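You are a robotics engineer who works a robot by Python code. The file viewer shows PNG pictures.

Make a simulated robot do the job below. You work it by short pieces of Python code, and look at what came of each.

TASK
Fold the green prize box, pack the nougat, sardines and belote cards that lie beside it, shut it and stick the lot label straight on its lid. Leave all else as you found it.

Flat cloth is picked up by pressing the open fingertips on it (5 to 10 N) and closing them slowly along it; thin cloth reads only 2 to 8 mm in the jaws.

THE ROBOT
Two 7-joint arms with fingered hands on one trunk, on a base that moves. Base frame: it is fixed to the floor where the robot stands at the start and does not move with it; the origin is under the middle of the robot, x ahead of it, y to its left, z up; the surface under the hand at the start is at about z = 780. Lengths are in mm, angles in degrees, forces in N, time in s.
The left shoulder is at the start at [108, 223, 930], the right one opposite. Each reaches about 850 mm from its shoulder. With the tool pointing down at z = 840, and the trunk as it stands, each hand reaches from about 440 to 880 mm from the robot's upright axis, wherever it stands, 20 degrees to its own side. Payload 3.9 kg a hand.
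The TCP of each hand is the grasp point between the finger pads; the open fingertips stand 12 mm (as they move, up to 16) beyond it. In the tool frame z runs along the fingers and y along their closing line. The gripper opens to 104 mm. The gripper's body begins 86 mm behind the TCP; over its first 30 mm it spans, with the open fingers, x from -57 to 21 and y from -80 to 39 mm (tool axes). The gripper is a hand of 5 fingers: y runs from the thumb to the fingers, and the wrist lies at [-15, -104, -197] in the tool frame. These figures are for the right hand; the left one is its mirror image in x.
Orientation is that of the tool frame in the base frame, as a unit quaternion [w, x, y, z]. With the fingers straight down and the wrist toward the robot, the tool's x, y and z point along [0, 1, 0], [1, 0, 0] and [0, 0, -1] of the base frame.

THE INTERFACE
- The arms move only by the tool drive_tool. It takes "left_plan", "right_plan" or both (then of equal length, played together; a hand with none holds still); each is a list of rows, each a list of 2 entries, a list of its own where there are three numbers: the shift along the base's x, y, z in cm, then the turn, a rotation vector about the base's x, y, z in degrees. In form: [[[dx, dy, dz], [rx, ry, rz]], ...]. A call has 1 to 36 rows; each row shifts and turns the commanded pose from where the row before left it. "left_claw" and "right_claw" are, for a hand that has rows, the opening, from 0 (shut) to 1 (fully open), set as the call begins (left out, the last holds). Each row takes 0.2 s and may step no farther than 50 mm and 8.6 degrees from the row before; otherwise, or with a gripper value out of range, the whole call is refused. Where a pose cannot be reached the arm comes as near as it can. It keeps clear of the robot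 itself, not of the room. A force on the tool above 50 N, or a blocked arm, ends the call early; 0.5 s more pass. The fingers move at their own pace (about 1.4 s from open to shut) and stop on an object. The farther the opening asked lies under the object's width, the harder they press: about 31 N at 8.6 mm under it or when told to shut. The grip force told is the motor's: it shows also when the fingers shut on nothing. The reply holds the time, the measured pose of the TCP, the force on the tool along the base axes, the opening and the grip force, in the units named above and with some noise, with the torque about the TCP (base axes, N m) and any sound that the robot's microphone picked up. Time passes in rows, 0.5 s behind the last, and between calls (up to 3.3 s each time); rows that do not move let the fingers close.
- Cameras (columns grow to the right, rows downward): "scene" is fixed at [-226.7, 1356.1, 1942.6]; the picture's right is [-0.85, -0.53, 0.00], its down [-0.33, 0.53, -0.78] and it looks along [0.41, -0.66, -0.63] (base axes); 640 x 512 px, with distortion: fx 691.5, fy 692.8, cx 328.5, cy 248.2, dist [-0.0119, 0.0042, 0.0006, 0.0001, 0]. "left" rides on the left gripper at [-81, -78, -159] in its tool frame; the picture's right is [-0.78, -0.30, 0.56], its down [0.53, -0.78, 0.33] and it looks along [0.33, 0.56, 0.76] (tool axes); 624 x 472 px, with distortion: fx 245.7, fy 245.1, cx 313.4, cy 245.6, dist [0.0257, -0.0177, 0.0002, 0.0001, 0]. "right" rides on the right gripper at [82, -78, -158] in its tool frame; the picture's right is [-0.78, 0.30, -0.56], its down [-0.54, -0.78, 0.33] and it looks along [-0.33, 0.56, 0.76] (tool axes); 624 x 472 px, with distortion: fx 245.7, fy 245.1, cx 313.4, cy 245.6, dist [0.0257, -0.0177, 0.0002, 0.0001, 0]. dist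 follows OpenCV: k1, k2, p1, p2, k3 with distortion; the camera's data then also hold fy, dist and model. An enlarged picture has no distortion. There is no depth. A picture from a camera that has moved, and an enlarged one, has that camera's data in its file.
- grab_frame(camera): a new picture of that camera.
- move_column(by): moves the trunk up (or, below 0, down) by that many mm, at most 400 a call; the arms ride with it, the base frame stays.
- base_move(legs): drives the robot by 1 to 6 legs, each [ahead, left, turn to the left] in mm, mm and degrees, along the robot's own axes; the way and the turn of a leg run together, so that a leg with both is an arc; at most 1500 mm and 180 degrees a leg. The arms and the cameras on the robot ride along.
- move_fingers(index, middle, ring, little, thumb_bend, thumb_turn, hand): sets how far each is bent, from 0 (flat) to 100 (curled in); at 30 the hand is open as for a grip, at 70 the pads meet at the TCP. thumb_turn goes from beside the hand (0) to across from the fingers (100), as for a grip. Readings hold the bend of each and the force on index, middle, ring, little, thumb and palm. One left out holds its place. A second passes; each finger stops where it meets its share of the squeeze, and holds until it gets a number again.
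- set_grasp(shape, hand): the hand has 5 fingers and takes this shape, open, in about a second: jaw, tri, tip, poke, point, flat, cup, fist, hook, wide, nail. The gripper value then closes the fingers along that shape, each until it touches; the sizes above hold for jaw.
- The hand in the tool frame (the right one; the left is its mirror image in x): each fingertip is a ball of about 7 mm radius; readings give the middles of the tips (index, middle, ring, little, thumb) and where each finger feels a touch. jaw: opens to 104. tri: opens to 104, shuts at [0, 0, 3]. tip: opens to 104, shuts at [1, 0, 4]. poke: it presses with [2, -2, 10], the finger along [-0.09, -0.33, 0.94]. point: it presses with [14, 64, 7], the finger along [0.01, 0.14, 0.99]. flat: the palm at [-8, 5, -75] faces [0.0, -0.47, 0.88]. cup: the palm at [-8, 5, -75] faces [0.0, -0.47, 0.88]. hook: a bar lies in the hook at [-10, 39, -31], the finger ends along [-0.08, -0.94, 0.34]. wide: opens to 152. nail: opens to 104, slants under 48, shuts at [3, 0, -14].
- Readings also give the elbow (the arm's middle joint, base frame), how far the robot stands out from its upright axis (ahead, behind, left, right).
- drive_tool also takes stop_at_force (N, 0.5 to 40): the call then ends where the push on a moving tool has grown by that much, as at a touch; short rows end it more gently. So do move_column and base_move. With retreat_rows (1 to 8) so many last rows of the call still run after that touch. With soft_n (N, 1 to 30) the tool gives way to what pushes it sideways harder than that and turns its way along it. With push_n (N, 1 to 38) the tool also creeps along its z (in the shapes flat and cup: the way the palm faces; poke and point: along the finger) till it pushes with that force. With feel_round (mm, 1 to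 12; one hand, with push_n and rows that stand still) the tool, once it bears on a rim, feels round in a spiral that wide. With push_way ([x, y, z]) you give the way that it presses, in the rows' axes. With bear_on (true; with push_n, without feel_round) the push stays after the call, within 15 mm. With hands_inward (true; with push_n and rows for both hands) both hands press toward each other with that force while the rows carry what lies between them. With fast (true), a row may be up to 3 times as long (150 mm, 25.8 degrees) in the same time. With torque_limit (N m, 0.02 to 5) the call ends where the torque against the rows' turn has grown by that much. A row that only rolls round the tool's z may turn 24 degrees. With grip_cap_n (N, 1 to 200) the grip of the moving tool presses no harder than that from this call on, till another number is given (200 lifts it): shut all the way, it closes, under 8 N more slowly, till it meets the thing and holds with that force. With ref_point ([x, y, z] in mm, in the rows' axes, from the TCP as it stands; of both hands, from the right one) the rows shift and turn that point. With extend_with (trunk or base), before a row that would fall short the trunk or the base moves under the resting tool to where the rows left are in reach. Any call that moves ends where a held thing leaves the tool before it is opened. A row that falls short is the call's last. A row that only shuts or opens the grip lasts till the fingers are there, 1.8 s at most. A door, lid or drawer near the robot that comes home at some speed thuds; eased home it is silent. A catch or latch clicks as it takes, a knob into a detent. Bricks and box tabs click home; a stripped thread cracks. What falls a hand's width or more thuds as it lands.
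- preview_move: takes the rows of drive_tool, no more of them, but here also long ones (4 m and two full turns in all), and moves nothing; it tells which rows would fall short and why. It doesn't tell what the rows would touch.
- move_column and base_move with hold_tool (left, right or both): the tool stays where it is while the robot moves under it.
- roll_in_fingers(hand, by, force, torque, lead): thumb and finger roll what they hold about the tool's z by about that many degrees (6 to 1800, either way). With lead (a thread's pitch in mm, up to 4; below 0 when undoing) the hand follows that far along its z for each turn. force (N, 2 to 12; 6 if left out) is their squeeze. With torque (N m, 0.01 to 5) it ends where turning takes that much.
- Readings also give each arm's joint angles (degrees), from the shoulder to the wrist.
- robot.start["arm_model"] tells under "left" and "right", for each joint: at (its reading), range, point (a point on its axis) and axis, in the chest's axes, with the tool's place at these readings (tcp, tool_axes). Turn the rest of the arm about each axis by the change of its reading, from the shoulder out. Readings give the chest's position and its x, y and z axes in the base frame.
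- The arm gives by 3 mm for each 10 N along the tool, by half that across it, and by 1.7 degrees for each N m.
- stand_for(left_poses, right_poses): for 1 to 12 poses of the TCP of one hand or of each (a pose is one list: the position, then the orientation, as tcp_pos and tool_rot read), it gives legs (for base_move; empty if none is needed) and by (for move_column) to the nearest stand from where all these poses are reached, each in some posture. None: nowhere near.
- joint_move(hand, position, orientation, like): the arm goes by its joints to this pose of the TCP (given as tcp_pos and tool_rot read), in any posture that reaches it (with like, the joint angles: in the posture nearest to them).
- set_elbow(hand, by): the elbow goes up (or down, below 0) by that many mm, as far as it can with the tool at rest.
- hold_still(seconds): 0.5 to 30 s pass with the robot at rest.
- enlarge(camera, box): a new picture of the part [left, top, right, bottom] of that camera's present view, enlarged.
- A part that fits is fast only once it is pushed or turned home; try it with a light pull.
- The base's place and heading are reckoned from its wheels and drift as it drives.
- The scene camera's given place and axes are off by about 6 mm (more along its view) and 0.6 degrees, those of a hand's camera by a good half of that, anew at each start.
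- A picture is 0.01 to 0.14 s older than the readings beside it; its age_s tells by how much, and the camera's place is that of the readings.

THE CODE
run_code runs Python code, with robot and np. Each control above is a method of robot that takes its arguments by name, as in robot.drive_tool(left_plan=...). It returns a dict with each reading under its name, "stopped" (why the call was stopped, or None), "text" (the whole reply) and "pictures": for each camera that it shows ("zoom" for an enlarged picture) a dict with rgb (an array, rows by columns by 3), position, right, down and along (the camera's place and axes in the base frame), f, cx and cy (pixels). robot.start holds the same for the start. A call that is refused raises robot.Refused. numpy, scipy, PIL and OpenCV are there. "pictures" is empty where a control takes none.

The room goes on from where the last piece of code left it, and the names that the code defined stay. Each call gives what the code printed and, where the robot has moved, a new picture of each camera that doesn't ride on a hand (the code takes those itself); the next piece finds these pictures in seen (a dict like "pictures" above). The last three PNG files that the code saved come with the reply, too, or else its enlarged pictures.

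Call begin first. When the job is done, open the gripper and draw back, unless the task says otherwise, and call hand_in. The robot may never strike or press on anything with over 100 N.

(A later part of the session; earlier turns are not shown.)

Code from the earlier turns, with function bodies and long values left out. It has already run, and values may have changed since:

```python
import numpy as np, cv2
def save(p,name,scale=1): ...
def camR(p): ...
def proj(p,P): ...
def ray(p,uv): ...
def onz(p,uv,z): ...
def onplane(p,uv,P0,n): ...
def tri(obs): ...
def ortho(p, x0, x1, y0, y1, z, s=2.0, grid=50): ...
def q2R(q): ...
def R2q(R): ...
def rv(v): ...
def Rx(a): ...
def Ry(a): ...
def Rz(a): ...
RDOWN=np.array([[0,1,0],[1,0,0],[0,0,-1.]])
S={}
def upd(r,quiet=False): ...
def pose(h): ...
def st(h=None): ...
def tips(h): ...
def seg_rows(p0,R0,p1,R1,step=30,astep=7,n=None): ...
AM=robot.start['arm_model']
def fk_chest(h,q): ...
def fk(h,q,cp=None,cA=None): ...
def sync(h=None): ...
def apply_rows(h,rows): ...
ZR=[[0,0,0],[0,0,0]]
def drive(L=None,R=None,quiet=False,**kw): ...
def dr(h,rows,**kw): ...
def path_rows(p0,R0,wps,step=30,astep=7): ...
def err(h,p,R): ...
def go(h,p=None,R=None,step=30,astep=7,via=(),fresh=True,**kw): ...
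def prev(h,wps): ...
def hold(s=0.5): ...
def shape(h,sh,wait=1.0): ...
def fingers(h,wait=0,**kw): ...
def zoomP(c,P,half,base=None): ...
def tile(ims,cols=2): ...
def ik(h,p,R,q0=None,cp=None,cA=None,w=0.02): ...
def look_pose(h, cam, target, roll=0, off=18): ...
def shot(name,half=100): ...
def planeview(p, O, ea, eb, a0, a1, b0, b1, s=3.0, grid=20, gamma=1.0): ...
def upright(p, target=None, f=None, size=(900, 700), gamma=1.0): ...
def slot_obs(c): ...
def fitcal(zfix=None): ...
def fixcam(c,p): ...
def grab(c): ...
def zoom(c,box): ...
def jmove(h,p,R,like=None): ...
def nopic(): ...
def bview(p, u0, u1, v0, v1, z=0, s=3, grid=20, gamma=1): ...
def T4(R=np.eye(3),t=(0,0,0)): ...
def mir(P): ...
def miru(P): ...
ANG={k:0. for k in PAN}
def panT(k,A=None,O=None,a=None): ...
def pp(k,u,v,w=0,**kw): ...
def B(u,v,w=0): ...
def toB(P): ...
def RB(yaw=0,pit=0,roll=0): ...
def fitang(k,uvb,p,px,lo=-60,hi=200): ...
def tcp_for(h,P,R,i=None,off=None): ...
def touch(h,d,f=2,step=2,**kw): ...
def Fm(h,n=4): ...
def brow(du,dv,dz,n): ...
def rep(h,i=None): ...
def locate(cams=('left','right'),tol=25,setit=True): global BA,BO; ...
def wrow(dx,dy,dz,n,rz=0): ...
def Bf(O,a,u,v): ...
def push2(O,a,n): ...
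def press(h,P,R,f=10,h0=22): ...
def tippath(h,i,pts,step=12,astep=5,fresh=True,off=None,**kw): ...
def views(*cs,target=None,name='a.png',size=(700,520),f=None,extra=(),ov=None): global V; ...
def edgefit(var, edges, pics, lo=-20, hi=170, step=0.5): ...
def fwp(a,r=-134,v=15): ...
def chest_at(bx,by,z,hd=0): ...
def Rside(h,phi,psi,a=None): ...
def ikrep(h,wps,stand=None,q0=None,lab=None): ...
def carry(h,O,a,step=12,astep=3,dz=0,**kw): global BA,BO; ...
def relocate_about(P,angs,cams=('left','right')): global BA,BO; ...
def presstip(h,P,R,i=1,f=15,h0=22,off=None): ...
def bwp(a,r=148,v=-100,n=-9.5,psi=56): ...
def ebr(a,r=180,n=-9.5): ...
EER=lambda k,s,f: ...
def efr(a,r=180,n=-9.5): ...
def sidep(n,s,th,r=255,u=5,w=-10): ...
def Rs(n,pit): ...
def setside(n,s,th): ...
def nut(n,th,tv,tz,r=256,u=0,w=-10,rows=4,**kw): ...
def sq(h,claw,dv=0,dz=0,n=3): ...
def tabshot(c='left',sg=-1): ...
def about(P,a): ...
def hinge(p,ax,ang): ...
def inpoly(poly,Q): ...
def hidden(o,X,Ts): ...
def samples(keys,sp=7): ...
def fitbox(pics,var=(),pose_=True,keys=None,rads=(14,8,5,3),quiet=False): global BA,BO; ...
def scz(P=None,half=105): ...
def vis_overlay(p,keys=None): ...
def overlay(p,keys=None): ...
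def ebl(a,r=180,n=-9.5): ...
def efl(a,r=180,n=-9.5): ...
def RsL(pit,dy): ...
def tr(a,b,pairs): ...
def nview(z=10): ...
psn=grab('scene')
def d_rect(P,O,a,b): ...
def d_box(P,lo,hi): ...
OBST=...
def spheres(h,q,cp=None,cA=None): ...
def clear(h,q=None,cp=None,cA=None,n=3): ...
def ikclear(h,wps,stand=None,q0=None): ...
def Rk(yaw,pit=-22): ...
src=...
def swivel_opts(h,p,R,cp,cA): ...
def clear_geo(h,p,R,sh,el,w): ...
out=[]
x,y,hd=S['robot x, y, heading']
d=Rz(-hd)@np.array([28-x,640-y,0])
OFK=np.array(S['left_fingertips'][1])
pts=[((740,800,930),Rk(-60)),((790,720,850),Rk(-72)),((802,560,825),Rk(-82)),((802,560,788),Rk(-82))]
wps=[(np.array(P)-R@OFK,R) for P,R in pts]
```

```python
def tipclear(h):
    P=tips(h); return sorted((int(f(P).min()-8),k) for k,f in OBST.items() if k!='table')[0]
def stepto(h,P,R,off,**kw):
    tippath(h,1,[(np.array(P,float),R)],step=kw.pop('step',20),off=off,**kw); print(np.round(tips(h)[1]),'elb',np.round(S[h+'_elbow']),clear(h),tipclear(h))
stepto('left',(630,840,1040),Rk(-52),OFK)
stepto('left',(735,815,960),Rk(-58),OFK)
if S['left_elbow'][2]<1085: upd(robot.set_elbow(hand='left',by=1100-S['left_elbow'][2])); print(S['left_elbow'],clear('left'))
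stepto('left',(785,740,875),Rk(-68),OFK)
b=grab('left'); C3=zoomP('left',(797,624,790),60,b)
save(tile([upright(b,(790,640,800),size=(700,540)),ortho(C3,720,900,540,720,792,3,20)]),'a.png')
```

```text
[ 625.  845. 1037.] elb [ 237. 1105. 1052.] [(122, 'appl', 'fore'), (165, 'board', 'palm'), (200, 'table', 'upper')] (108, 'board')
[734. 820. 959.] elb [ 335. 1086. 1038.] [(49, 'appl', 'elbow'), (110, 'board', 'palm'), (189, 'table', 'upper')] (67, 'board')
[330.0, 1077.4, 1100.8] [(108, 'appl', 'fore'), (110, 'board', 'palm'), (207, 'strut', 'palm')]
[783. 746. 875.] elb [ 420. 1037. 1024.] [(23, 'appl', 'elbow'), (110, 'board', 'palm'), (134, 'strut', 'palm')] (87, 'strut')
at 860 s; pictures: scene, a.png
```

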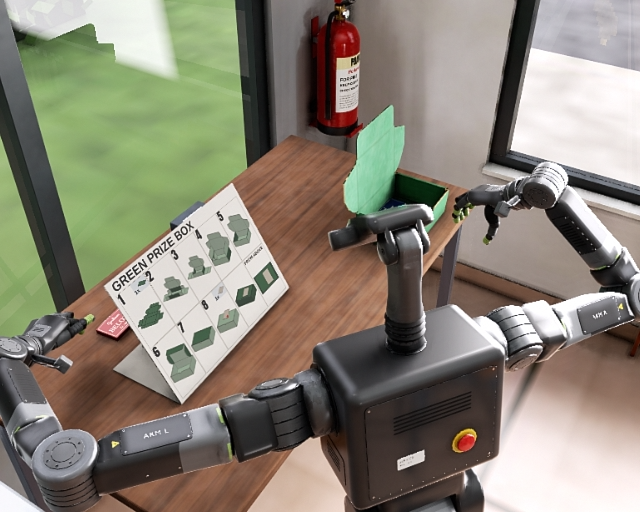

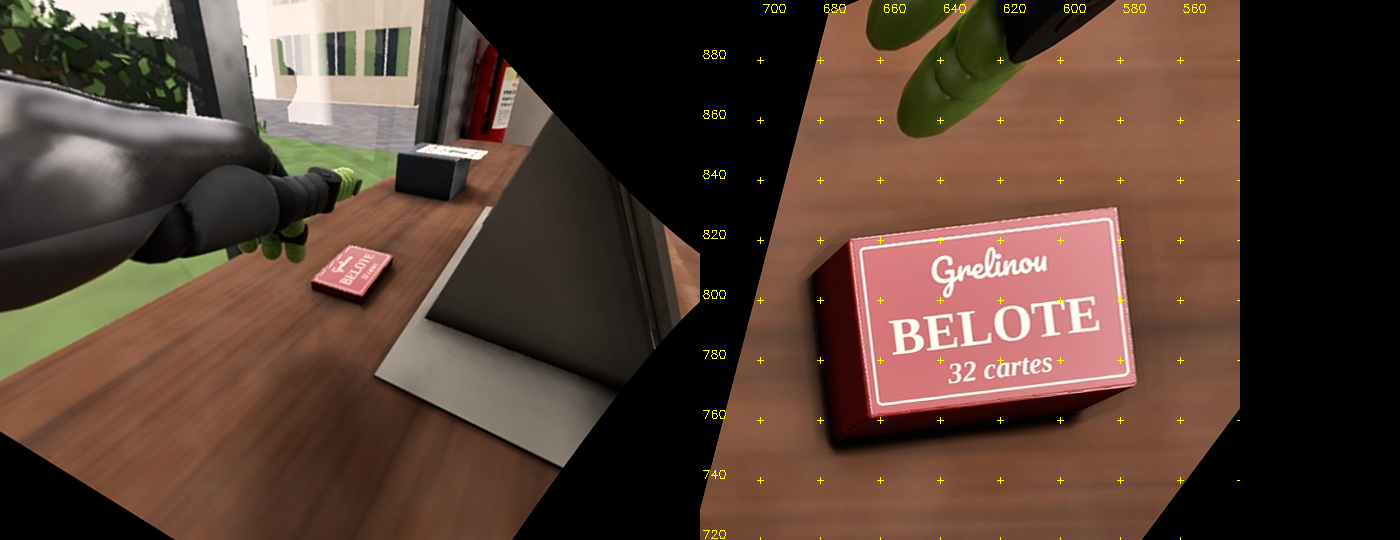

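```python
stepto('left',(800,660,840),Rk(-78),OFK)
stepto('left',(803,556,825),Rk(-83),OFK)
r=touch('left',(0,0,-42),3,step=4); print(tips('left').round(),S.get('left_touch'),S['left_wrist_force'],clear('left'))
b=grab('left'); save(tile([upright(b,(790,600,790),size=(700,540)),zoomP('scene',(760,700,850),70,psn)]),'a.png')
```

```text
[797. 667. 839.] elb [470. 975. 974.] [(44, 'appl', 'elbow'), (75, 'strut', 'palm'), (76, 'board', 'cam')] (31, 'strut')
[802. 561. 825.] elb [507. 909. 948.] [(40, 'board', 'cam'), (40, 'strut', 'palm'), (91, 'table', 'palm')] (28, 'strut')
STOPPED: stopped in row 11 (left hand): the force on the tool changed by as much as was asked; the commanded pose now lies on the row's line, as far along as the tool got
[[787. 561. 788.]
 [802. 562. 787.]
 [820. 565. 793.]
 [839. 571. 805.]
 [750. 563. 839.]] [None, [6.8, 43.2, 12.9], None, None, None] [1.1, 0.1, 2.5] [(42, 'strut', 'palm'), (53, 'table', 'palm'), (60, 'board', 'cam')]
at 866 s; pictures: scene, a.png
```

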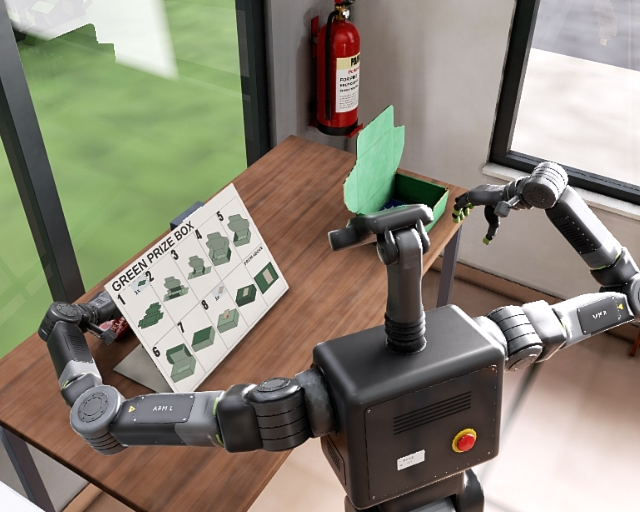

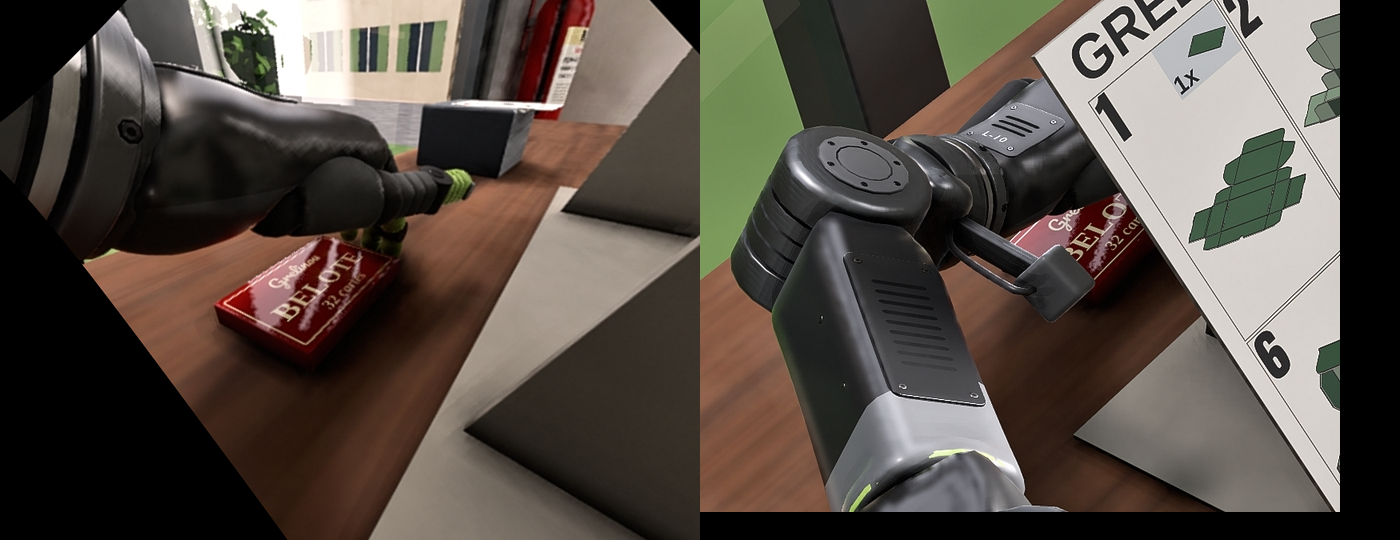

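```python
sync('left'); dr('left',wrow(0,0,1.5,1))
z0=tips('left')[1][2]; print(z0)
def rake(dx,dy):
    sync('left'); dr('left',wrow(dx,dy,z0-tips('left')[1][2],max(2,int(dy/8)))); print(np.round(tips('left')[1]),S['left_finger forces'],'elb',np.round(S['left_elbow']),clear('left'))
def elbow_to(z):
    if S['left_elbow'][2]<z-10: upd(robot.set_elbow(hand='left',by=float(z-S['left_elbow'][2]))); print('  elbow',S['left_elbow'],clear('left'))
rake(-4,45); elbow_to(1020)
rake(-4,45); elbow_to(1075)
b=grab('left'); save(tile([upright(b,(790,700,790),size=(700,540)),zoomP('scene',(760,760,850),70,psn)]),'a.png')
```

```text
787.7655861416516
[798. 606. 789.] [0.0, 0.0, 0.0, 0.0, 0.0, 0.1] elb [496. 931. 939.] [(46, 'strut', 'palm'), (54, 'table', 'palm'), (66, 'board', 'cam')]
  elbow [508.5, 928.9, 1005.7] [(46, 'strut', 'palm'), (55, 'table', 'palm'), (66, 'board', 'cam')]
[795. 649. 787.] [0.1, 3.2, 0.1, 0.1, 0.0, 0.0] elb [491. 952. 996.] [(54, 'table', 'palm'), (65, 'strut', 'palm'), (76, 'appl', 'elbow')]
  elbow [494.2, 953.7, 998.5] [(52, 'table', 'palm'), (67, 'strut', 'palm'), (76, 'appl', 'elbow')]
at 872 s; pictures: scene, a.png
```

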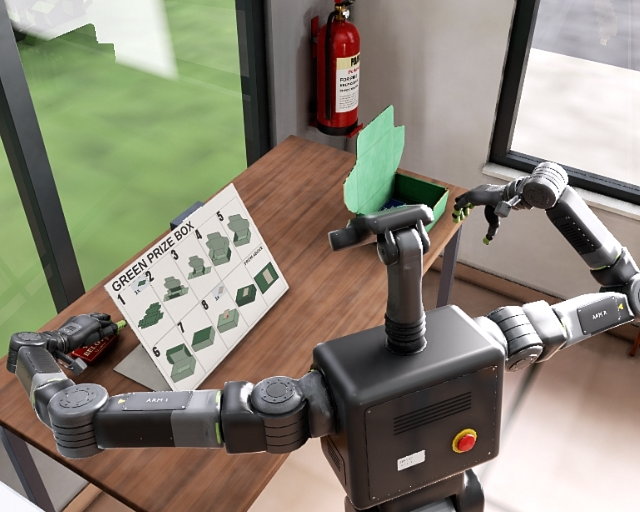

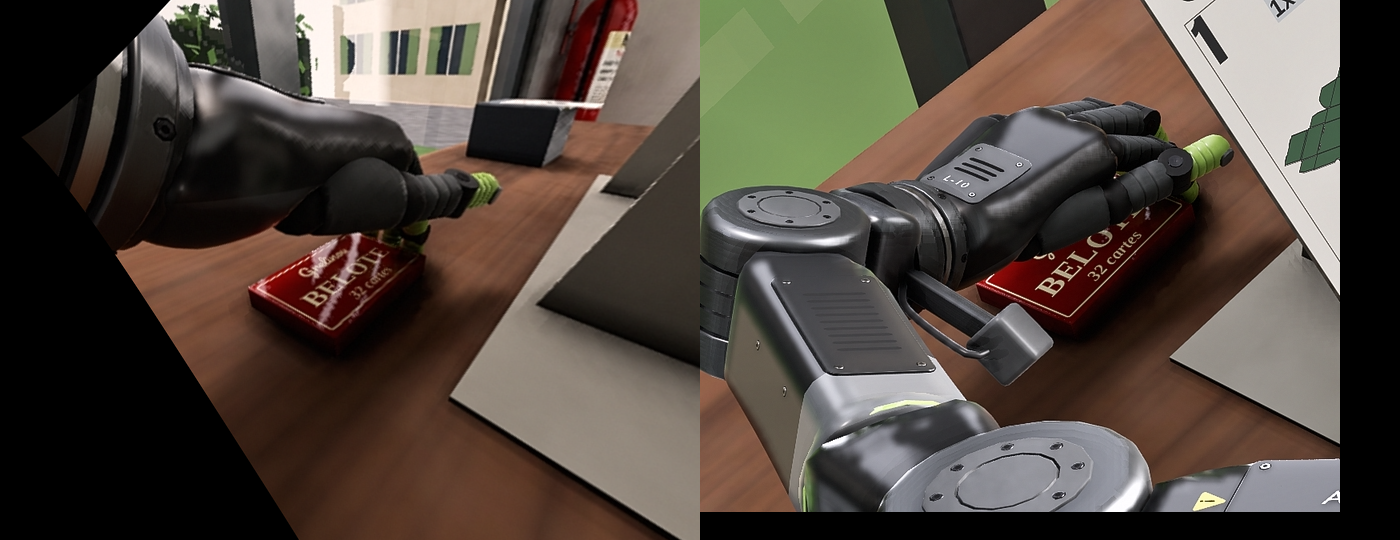

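```python
st('left'); P=tips('left')[1]
pts=[((P[0]-4,P[1]+40,788.5),Rk(-83,-15)),((P[0]-8,P[1]+80,789),Rk(-83,-8)),((P[0]-12,P[1]+115,789.5),Rk(-83,-3))]
ikclear('left',[(np.array(Q)-R@OFK,R) for Q,R in pts])
for Q,R in pts:
    stepto('left',Q,R,OFK,step=8,astep=2); elbow_to(1060); print(S['left_finger forces'])
    if clear('left')[0][0]<25: break
b=grab('left'); save(tile([upright(b,(790,790,790),size=(700,540)),zoomP('scene',(760,790,850),70,psn)]),'a.png')
```

```text
left p [779.4, 692.5, 774.3] F [-0.6, 0.5, 2.3] T [-0.13, -0.04, 0.01] ff [0.1, 2.4, 0.1, 0.1, 0.0, 0.0] bend [42.0, 40.0, 42.0, 41.0, 33.0, 13.0] j [94, 70, -99, 57, 160, -57, -91] elb [494, 954, 998]
  0 [99, 72, -102, 56, 151, -62, -85] err 0 0 elb [485, 965, 1010] [(64, 'table', 'palm'), (71, 'appl', 'elbow'), (93, 'strut', 'palm')]
  1 [104, 74, -104, 56, 143, -66, -80] err 0 0 elb [478, 975, 1019] [(67, 'appl', 'elbow'), (69, 'table', 'palm'), (118, 'strut', 'palm')]
  2 [107, 76, -105, 56, 136, -70, -79] err 0 0 elb [472, 983, 1024] [(63, 'appl', 'elbow'), (72, 'table', 'palm'), (143, 'board', 'cam')]
[790. 698. 789.] elb [ 484.  970. 1007.] [(64, 'table', 'palm'), (65, 'appl', 'elbow'), (94, 'strut', 'palm')] (48, 'strut')
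  elbow [490.0, 959.9, 1034.1] [(64, 'table', 'palm'), (87, 'appl', 'elbow'), (93, 'strut', 'palm')]
[0.0, 0.0, 0.1, 0.0, 0.0, 0.1]
[785. 740. 792.] elb [ 480.  973. 1029.] [(73, 'table', 'palm'), (74, 'appl', 'elbow'), (120, 'strut', 'palm')] (81, 'strut')
  elbow [485.8, 964.3, 1058.4] [(72, 'table', 'palm'), (101, 'appl', 'elbow'), (119, 'strut', 'palm')]
[0.0, 0.1, 0.0, 0.0, 0.0, 0.0]
  err left (array([-3.1, -0.2, -0.7]), array([-0.1, -0.3,  0.1]))
[778. 773. 792.] elb [ 472.  981. 1058.] [(75, 'table', 'palm'), (84, 'appl', 'elbow'), (142, 'board', 'cam')] (108, 'strut')
[0.0, 0.2, 0.0, 0.1, 0.1, 0.0]
at 880 s; pictures: scene, a.png
```

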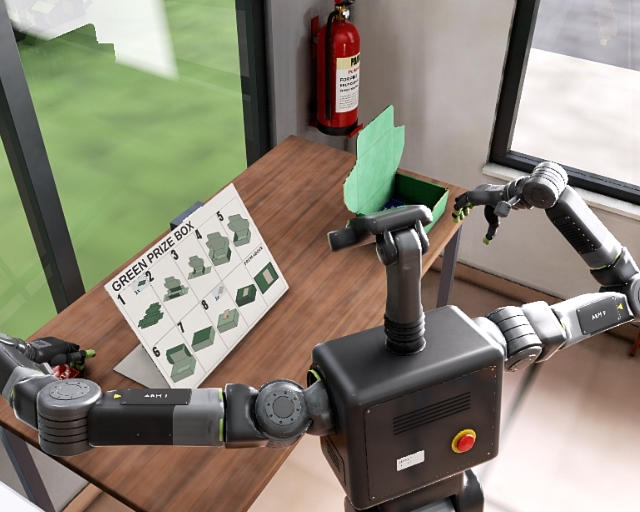

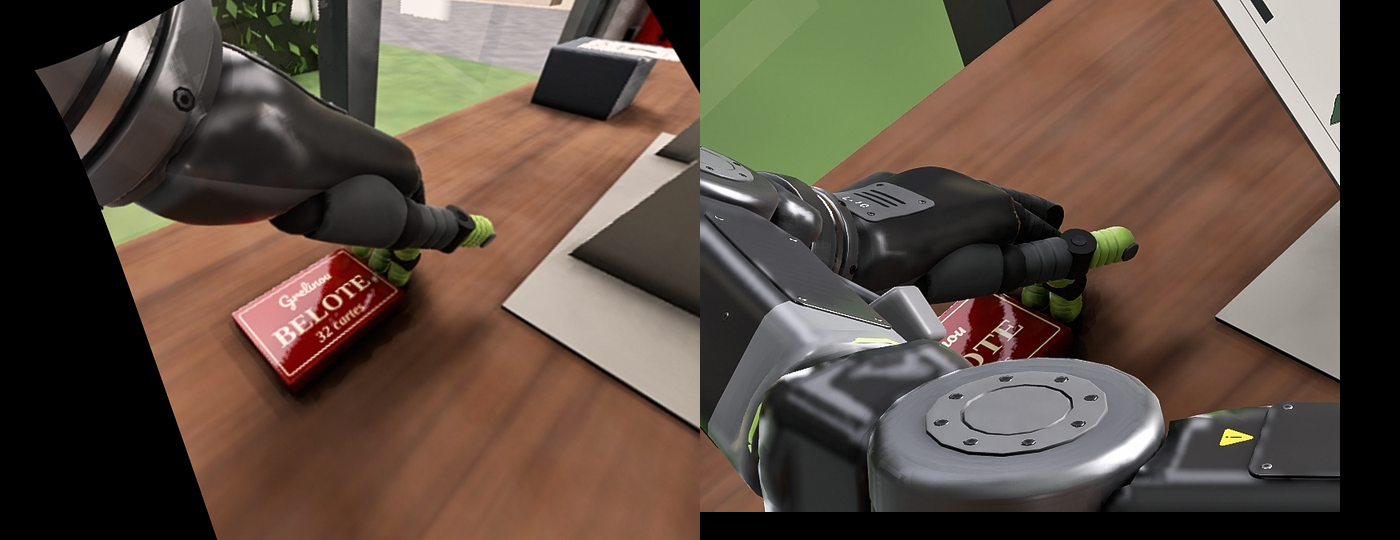

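```python
sync('left'); dr('left',wrow(0,-8,5,1)+wrow(0,0,50,3))
C4=zoomP('left',(780,828,790),75); im1=ortho(C4,720,850,760,900,792,3.5,20)
wps=[((785,840,850),Rz(-45)@RDOWN),((785,835,850),Rz(-5)@RDOWN)]
ikclear('left',wps)
go('left',*wps[1],via=wps[:1],astep=5); print(clear('left'),S['left_elbow'])
shape('left','tri',0.5); dr('left',[ZR]*3,claw=0.8)
C5=zoomP('left',(780,828,790),90); save(tile([im1,ortho(C5,720,850,760,900,792,3.5,20)]),'a.png')
```

```text
0 [145, 86, -129, 74, 107, -60, -26] err 0 0 elb [436, 1023, 1027] [(37, 'appl', 'elbow'), (84, 'board', 'cam'), (128, 'table', 'palm')]
  1 [146, 87, -129, 90, 71, -64, 37] err 0 0 elb [432, 1028, 1023] [(26, 'board', 'cam'), (30, 'appl', 'elbow'), (103, 'strut', 'cam')]
[(23, 'appl', 'elbow'), (25, 'board', 'cam'), (106, 'strut', 'cam')] [430.4, 1028.1, 1014.4]
at 888 s; pictures: scene, a.png
```

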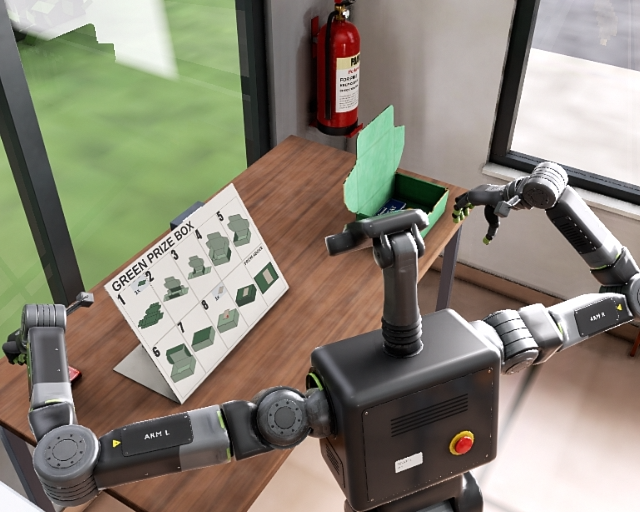

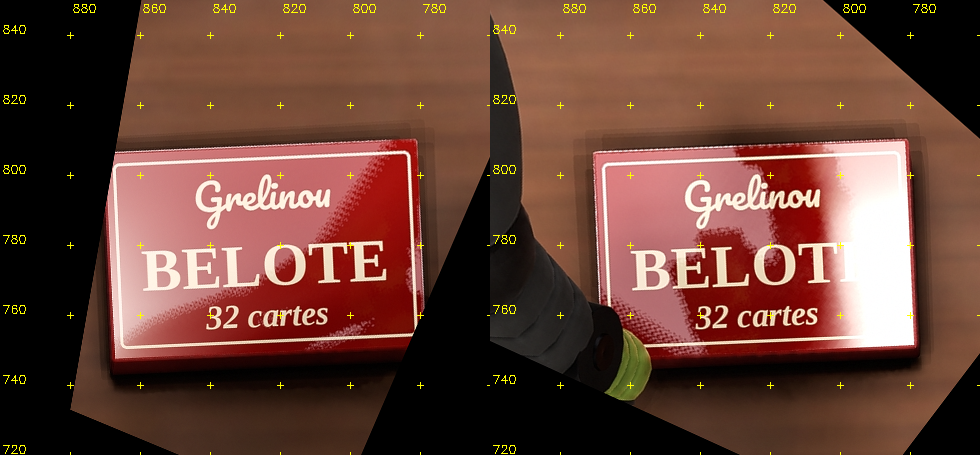

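```python
elbow_to(1100)
Rc=Rz(0)@RDOWN; cc=np.array([779,824.3,0])
ikclear('left',[(cc+[0,0,820],Rc),(cc+[0,0,792],Rc)])
go('left',cc+[0,0,815],Rc,step=12); print(clear('left'),S['left_elbow']); elbow_to(1070)
z=zoomP('left',cc+[0,0,792],110); im=ortho(z,720,850,760,900,792,3.5,20)
for t in tips('left')[[0,1,4]]: cv2.circle(im,(int((900-t[1])*3.5),int((850-t[0])*3.5)),24,(255,0,0),1)
save(im,'a.png')
```

```text
elbow [429.4, 1030.1, 1018.4] [(25, 'board', 'cam'), (27, 'appl', 'elbow'), (105, 'strut', 'cam')]
  0 [140, 86, -128, 93, 65, -62, 48] err 0 0 elb [435, 1025, 1023] [(32, 'appl', 'elbow'), (32, 'board', 'cam'), (77, 'strut', 'cam')]
  1 [137, 86, -130, 93, 64, -58, 51] err 0 0 elb [436, 1024, 1021] [(32, 'appl', 'elbow'), (46, 'board', 'cam'), (71, 'table', 'palm')]
  err left (array([-1.7, -1.5,  2.3]), array([ 0.4, -0.1, -0.3]))
[(29, 'board', 'cam'), (41, 'appl', 'elbow'), (76, 'strut', 'cam')] [434.4, 1022.7, 1033.9]
  elbow [435.4, 1021.6, 1040.3] [(30, 'board', 'cam'), (47, 'appl', 'elbow'), (77, 'strut', 'cam')]
at 891 s; pictures: scene, a.png
```

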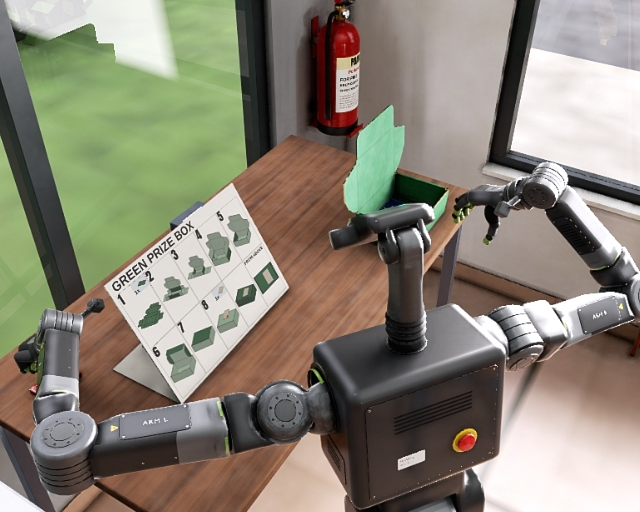

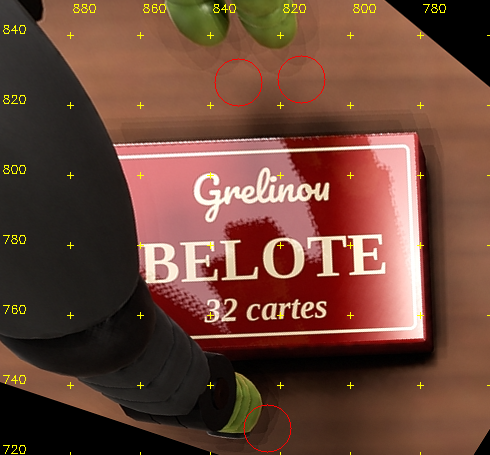

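```python
sync('left'); dr('left',wrow(3,2,-8,2),claw=0.72)
touch('left',(0,0,-25),2.5); print(tips('left').round(1)[[0,1,4]],S.get('left_touch'),clear('left'))
```

```text
STOPPED: stopped in row 12 (left hand): the force on the tool changed by as much as was asked; the commanded pose now lies on the row's line, as far along as the tool got
[[826.4 816.3 788.6]
 [825.8 834.8 788.1]
 [736.8 826.6 789. ]] [None, [11.5, 45.4, 12.5], None, None, None] [(42, 'appl', 'elbow'), (46, 'board', 'cam'), (73, 'table', 'palm')]
at 895 s; pictures: scene
```

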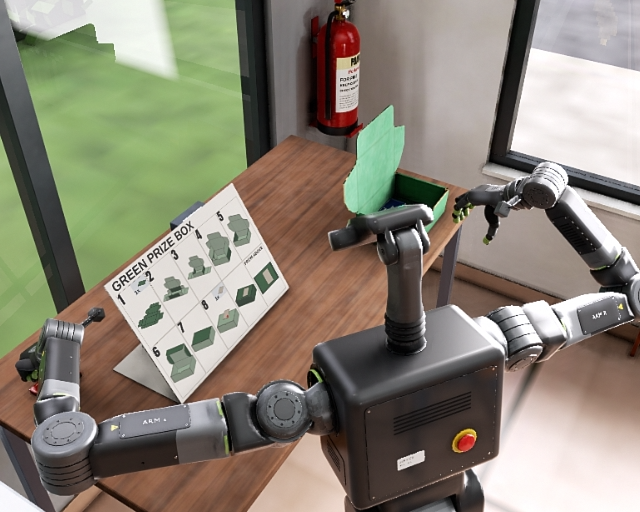

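```python
r=dr('left',[ZR]*6,claw=0.3,grip_cap_n=12,push_n=2); print(S['left_opening'],S['left_finger forces'],S.get('left_touch'))
sync('left'); r=dr('left',wrow(0,6,24,4)+[ZR]*4); print(S['left_opening'],S['left_finger forces'],r['left_mean force'],clear('left'))
x,y,hd=S['robot x, y, heading']; d=Rz(-hd)@np.array([-90,0,0])
r=upd(robot.base_move(legs=[[float(d[0]),float(d[1]),0]],hold_tool='left')); sync(); print(S['robot x, y, heading']); st('left'); print(clear('left'),S['left_opening'])
save(upright(grab('left'),pose('left')[0],size=(700,520)),'a.png')
```

```text
53.6 [7.0, 7.3, 0.1, 0.1, 12.6, 0.0] [[-8.7, 30.2, 5.0], [9.3, 29.5, 6.4], None, None, [0.3, -31.6, 2.9]]
53.3 [6.3, 5.7, 0.1, 0.0, 12.0, 0.1] [0.08, -0.09, -0.47] [(35, 'board', 'cam'), (38, 'appl', 'elbow'), (86, 'strut', 'cam')]
[-59.8, 638.9, -35.3]
left p [783.3, 832.3, 814.1] F [0.2, 0.6, 0.1] T [0.01, -0.01, 0.0] ff [6.2, 5.8, 0.0, 0.1, 12.0, 0.0] bend [49.0, 50.0, 100.0, 100.0, 49.0, 100.0] j [124, 70, -125, 64, 83, -48, 34] elb [397, 960, 1058]
[(37, 'board', 'cam'), (86, 'strut', 'cam'), (96, 'table', 'palm')] 53.3
at 902 s; pictures: scene, a.png
```

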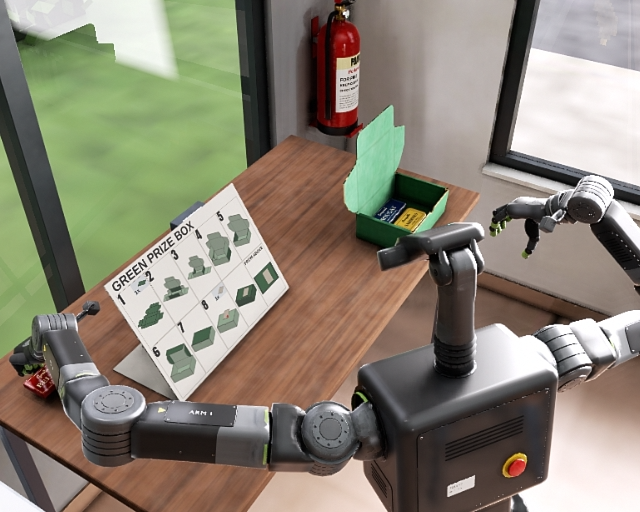

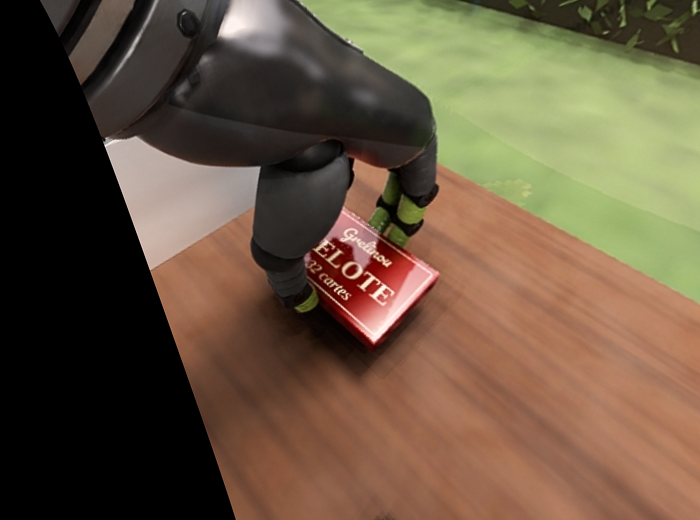

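```python
wps=[((775,872,830),Rz(-20)@RDOWN)]; ikclear('left',wps)
go('left',*wps[0],step=12,astep=3); print(clear('left'),S['left_elbow'],S['left_opening'])
cp=np.array(S['chest position']); cA=np.array(S['chest axes']).T
cl=[clear('left',None,cp+[-t,0,0],cA,1)[0] for t in range(0,301,30)]; print(cl)
if min(cl)[0]>35:
    x,y,hd=S['robot x, y, heading']; d=Rz(-hd)@np.array([-220,0,0])
    r=upd(robot.base_move(legs=[[float(d[0]),float(d[1]),0]])); sync(); print(S['robot x, y, heading']); st('left'); print(clear('left'),S['left_opening'])
nopic()
```

```text
0 [121, 75, -117, 56, 103, -49, -7] err 0 0 elb [385, 979, 1046] [(71, 'board', 'cam'), (82, 'appl', 'elbow'), (109, 'table', 'palm')]
  err left (array([-2.3,  0.3,  3. ]), array([-0.2,  0. , -0.2]))
[(71, 'board', 'cam'), (77, 'appl', 'elbow'), (112, 'table', 'palm')] [385.2, 982.6, 1047.2] 53.3
[(71, 'board', 'cam'), (68, 'board', 'cam'), (71, 'board', 'cam'), (81, 'board', 'cam'), (95, 'board', 'cam'), (112, 'table', 'palm'), (112, 'table', 'palm'), (112, 'table', 'palm'), (112, 'table', 'palm'), (112, 'table', 'palm'), (112, 'table', 'palm')]
[-278.4, 636.8, -35.2]
left p [555.2, 871.6, 833.3] F [-0.2, -0.5, -0.9] T [0.0, 0.0, 0.0] ff [6.2, 5.4, 0.0, 0.1, 11.9, 0.0] bend [49.0, 50.0, 100.0, 100.0, 49.0, 99.0] j [116, 76, -111, 57, 100, -50, -6] elb [165, 984, 1045]
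[(114, 'table', 'palm'), (116, 'board', 'palm'), (125, 'appl', 'fore')] 53.3
at 906 s; pictures: scene, n.png
```

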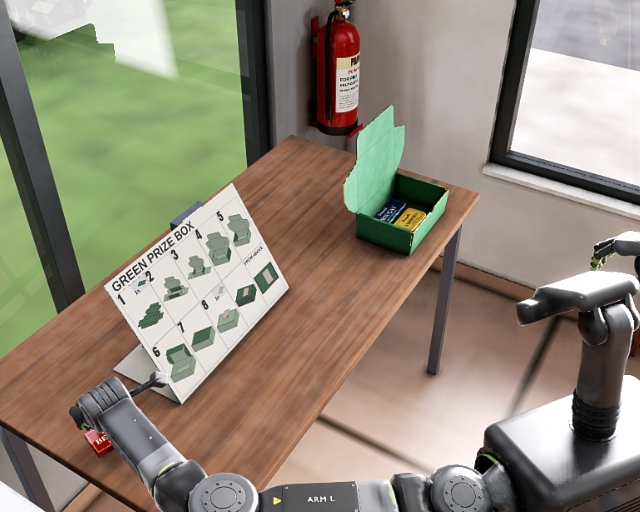

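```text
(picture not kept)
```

```python
go('left',(300,640,940),Rz(-35)@RDOWN,via=[((390,850,880),Rz(-25)@RDOWN)],step=25,astep=4); st('left'); print(S['left_opening'])
x,y,hd=S['robot x, y, heading']; d=Rz(-hd)@np.array([-190-x,250-y,0])
r=upd(robot.base_move(legs=[[float(d[0]),float(d[1]),0],[0,0,-hd]])); sync(); print(S['robot x, y, heading']); st()
r=upd(robot.move_column(by=60)); sync()
go('right',(200,-130,1000),Rz(35)@Ry(-10)@RDOWN)
x,y,hd=S['robot x, y, heading']; d=Rz(-hd)@np.array([-110-x,-60-y,0])
r=upd(robot.base_move(legs=[[float(d[0]),float(d[1]),-hd]])); sync(); print(S['robot x, y, heading'],S['chest position']); st(); print(S['left_opening'])
go('left',(330,60,950),Rz(-15)@RDOWN,step=25,astep=4)
fitbox([grab('right'),grab('left')],var=('fw','bw'),rads=(20,12,6,3))
views('left','right','scene',target=B(0,0,60),ov=['base','fw','bw','lid','iL','iR'],size=(640,512))
```

```text
left p [299.8, 641.6, 938.0] F [0.5, 0.0, -0.9] T [0.02, 0.01, -0.05] ff [6.2, 5.4, 0.1, 0.1, 11.5, 0.1] bend [49.0, 50.0, 100.0, 100.0, 49.0, 99.0] j [122, 79, -92, 122, 77, -77, 45] elb [150, 998, 1060]
53.3
[-183.0, 253.3, -0.4]
left p [289.1, 590.4, 938.9] F [-0.8, 0.8, -0.8] T [-0.01, -0.05, 0.0] ff [5.7, 5.8, 0.0, 0.0, 11.5, 0.1] bend [49.0, 50.0, 100.0, 100.0, 49.0, 100.0] j [122, 79, -92, 122, 78, -77, 45] elb [-39, 798, 1060]
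right p [203.1, -88.1, 1018.6] F [0.6, 0.3, -0.6] T [-0.01, 0.03, -0.03] ff [0.0, 0.1, 0.0, 0.0, 0.0, 0.1] bend [44.0, 44.0, 44.0, 44.0, 45.0, 99.0] j [28, 78, 30, 128, 94, -89, 18] elb [-86, -289, 983]
[-108.5, -58.5, 0.6] [-106.6, -57.0, 1103.5]
left p [360.5, 280.8, 998.6] F [-0.3, -0.4, -0.3] T [0.04, -0.01, 0.01] ff [5.5, 6.5, 0.0, 0.0, 12.1, 0.0] bend [49.0, 50.0, 100.0, 100.0, 50.0, 100.0] j [78, 72, -50, 117, 70, -86, 41] elb [45, 474, 1077]
right p [277.5, -440.7, 1000.7] F [-0.5, -1.0, -0.3] T [-0.03, 0.01, 0.03] ff [0.1, 0.1, 0.0, 0.1, 0.0, 0.0] bend [44.0, 44.0, 44.0, 44.0, 45.0, 99.0] j [16, 60, 33, 118, 91, -94, -13] elb [-20, -566, 952]
53.7
fit [417.9 -93.5] 2.1 {'fw': 86.3, 'bw': 86.3} n 745 med 1.68
at 924 s; pictures: scene, a.png
```

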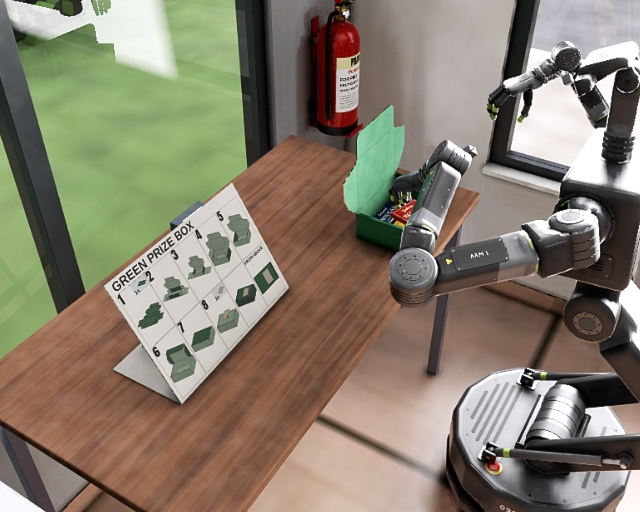

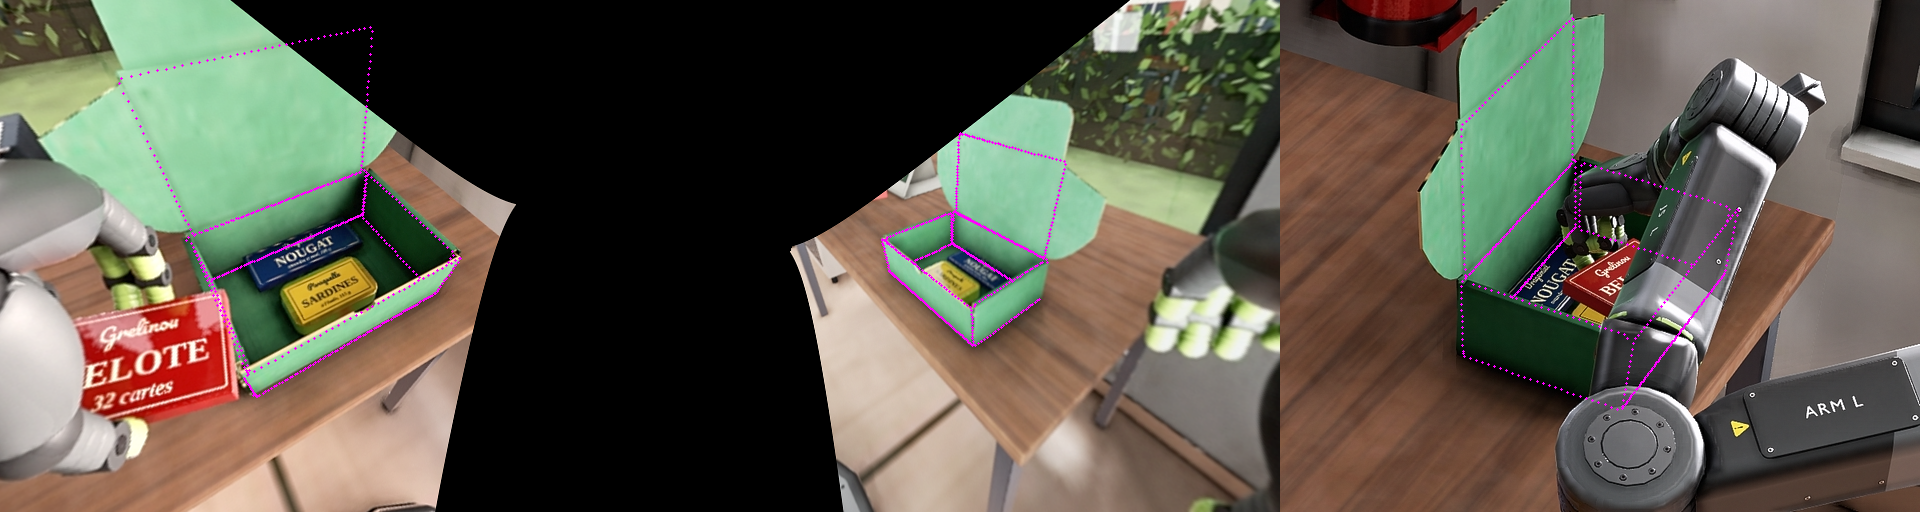

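```python
go('left',B(-20,0,130),RB(0,0),step=20,astep=4); fitbox([grab('right'),grab('left')],var=('fw','bw'),rads=(8,5,3))
go('left',B(-22,0,48),RB(0,0),step=15)
touch('left',(0,0,-22),3); print(toB(pose('left')[0]).round(1),S['left_wrist_force'],S['left_finger forces'])
save(upright(grab('left'),B(-20,0,30),size=(700,520),gamma=.8),'a.png')
```

```text
fit [423.1 -92.6] 1.4 {'fw': 85.8, 'bw': 88.6} n 743 med 1.75
STOPPED: stopped in row 11 (left hand): the force on the tool changed by as much as was asked; the commanded pose now lies on the row's line, as far along as the tool got
[-23.8   0.5  33.8] [-0.1, 0.3, 1.3] [6.1, 5.4, 0.0, 0.0, 11.7, 0.1]
at 930 s; pictures: scene, a.png
```

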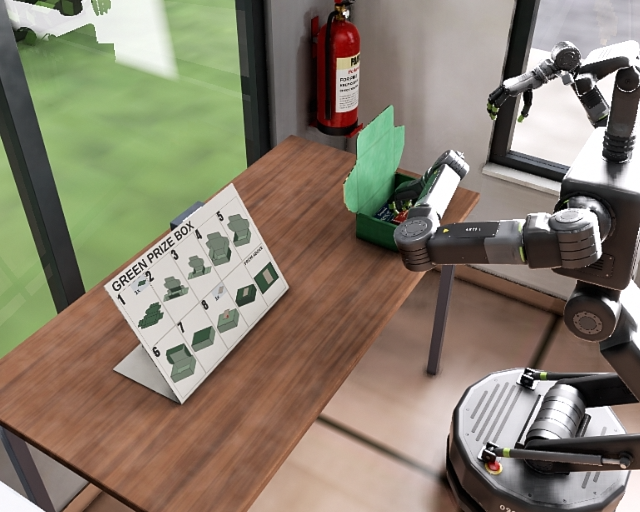

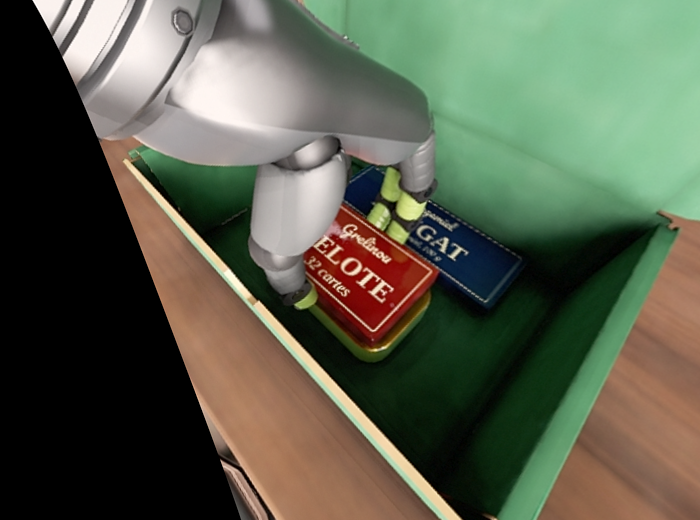

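```python
dr('left',[ZR]*4,claw=0.63); print(S['left_opening'],S['left_finger forces']); sync('left'); dr('left',brow(0,0,15,3)+brow(5,0,110,5)); dr('left',[ZR],grip_cap_n=200)
go('left',B(0,130,170),RB(-35,0))
go('right',B(-20,-200,170),RB(45,0))
fitbox([grab('right'),grab('left')],var=('fw','bw','lid'),rads=(8,5,3))
im1=bview(zoomP('left',B(0,0,10),130),-90,90,-130,130,z=33,s=2.5,gamma=0.7)
views('left','right',target=B(0,0,60),ov=[],size=(640,512),extra=[im1])
```

```text
65.6 [0.1, 0.1, 0.0, 0.0, 0.0, 0.1]
fit [425.7 -93.2] 1.8 {'fw': 84.4, 'bw': 92.0, 'lid': -6.3} n 727 med 0.98
at 938 s; pictures: scene, a.png
```

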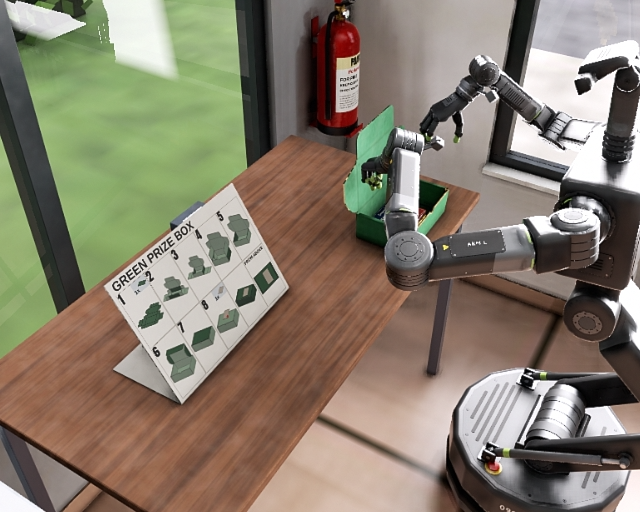

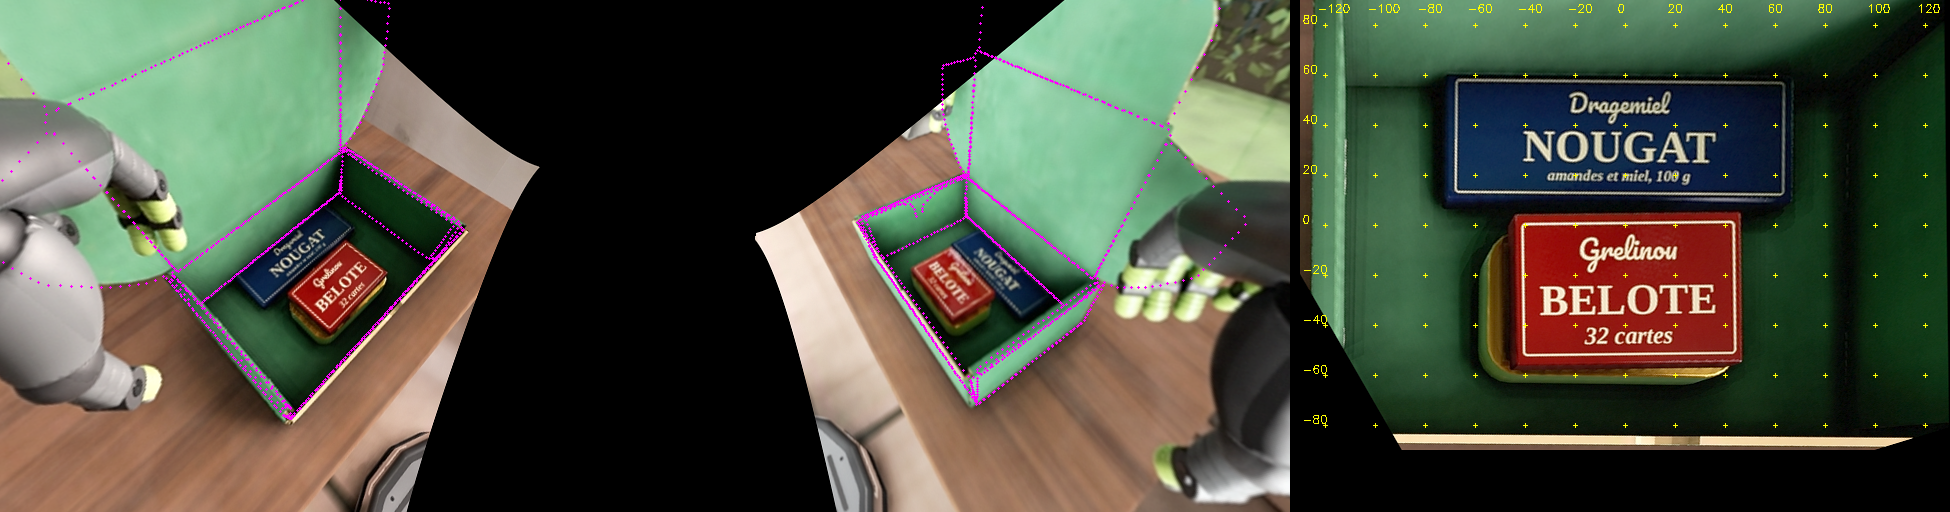

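```python
txt=''
for i in range(5,19):
    try: txt+=open(f'/workdir/h{i}.py').read()+'\n'
    except Exception as e: print(e)
print(len(txt))
print(txt[:6500])
```

```text
19801

CAL={'left': [0.1627334034838062, 0.2684354571092462, -0.04568497352660594, 0.015417091467294213, 1.0880071498962702, 4.685728412833297], 'right': [0.1546118174538784, -0.013320883643367656, -0.11055398155220982, -3.2295800353308324, -2.647559355809003, 0.5921665864776379], 'scene': [0.17423250459115164, 0.3282579001475168, -0.17324764948445548, 1.2690726370765069, -0.32002329829084936, 0.1894747861267858]}
CAL={k:np.array(v) for k,v in CAL.items()}

            n,lab,st
at 938 s; pictures: none, as the robot has not moved
```

```python
ANG['bw']=86; ANG['lid']=0; ANG['fw']=86.5
st()
print({k:round(v,1) for k,v in ANG.items()})
pl,pr,ps=grab('left'),grab('right'),scz()
save(tile([overlay(pl),overlay(pr),overlay(ps)],3),'a.png')
save(tile([pl,pr,ps],3),'b.png')
save(grab('scene'),'c.png',2)
import os; print(sorted(os.listdir('/workdir'))[:200])
```

```text
left p [420.8, 36.6, 955.0] F [0.3, 0.3, -0.1] T [-0.03, -0.01, 0.0] ff [0.1, 0.0, 0.1, 0.1, 0.0, 0.0] bend [45.0, 45.0, 95.0, 96.0, 44.0, 100.0] j [84, 38, -65, 105, 67, -77, 29] elb [197, 354, 1055]
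right p [407.4, -293.0, 952.1] F [0.9, -0.2, -0.7] T [0.0, -0.02, 0.0] ff [0.1, 0.1, 0.0, 0.0, 0.1, 0.0] bend [44.0, 44.0, 44.0, 44.0, 45.0, 99.0] j [58, 45, -25, 103, 74, -92, -9] elb [137, -502, 970]
{'base': 0.0, 'fw': 86.5, 'bw': 86, 'lid': 0, 'tuck': 0.0, 'eFL': 90, 'eBL': 90, 'dL': 0.0, 'sL': 90, 'pL': 90.0, 'iL': 90.0, 'eFR': 90, 'eBR': 90, 'dR': 0.0, 'sR': 90, 'pR': 90.0, 'iR': 90.0}
['h1.py', 'h10.py', 'h11.py', 'h12.py', 'h13.py', 'h14.py', 'h15.py', 'h16.py', 'h17.py', 'h18.py', 'h2.py', 'h3.py', 'h4.py', 'h5.py', 'h6.py', 'h7.py', 'h8.py', 'h9.py', 'pics', 'runs']
at 938 s; pictures: a.png, b.png, c.png
```

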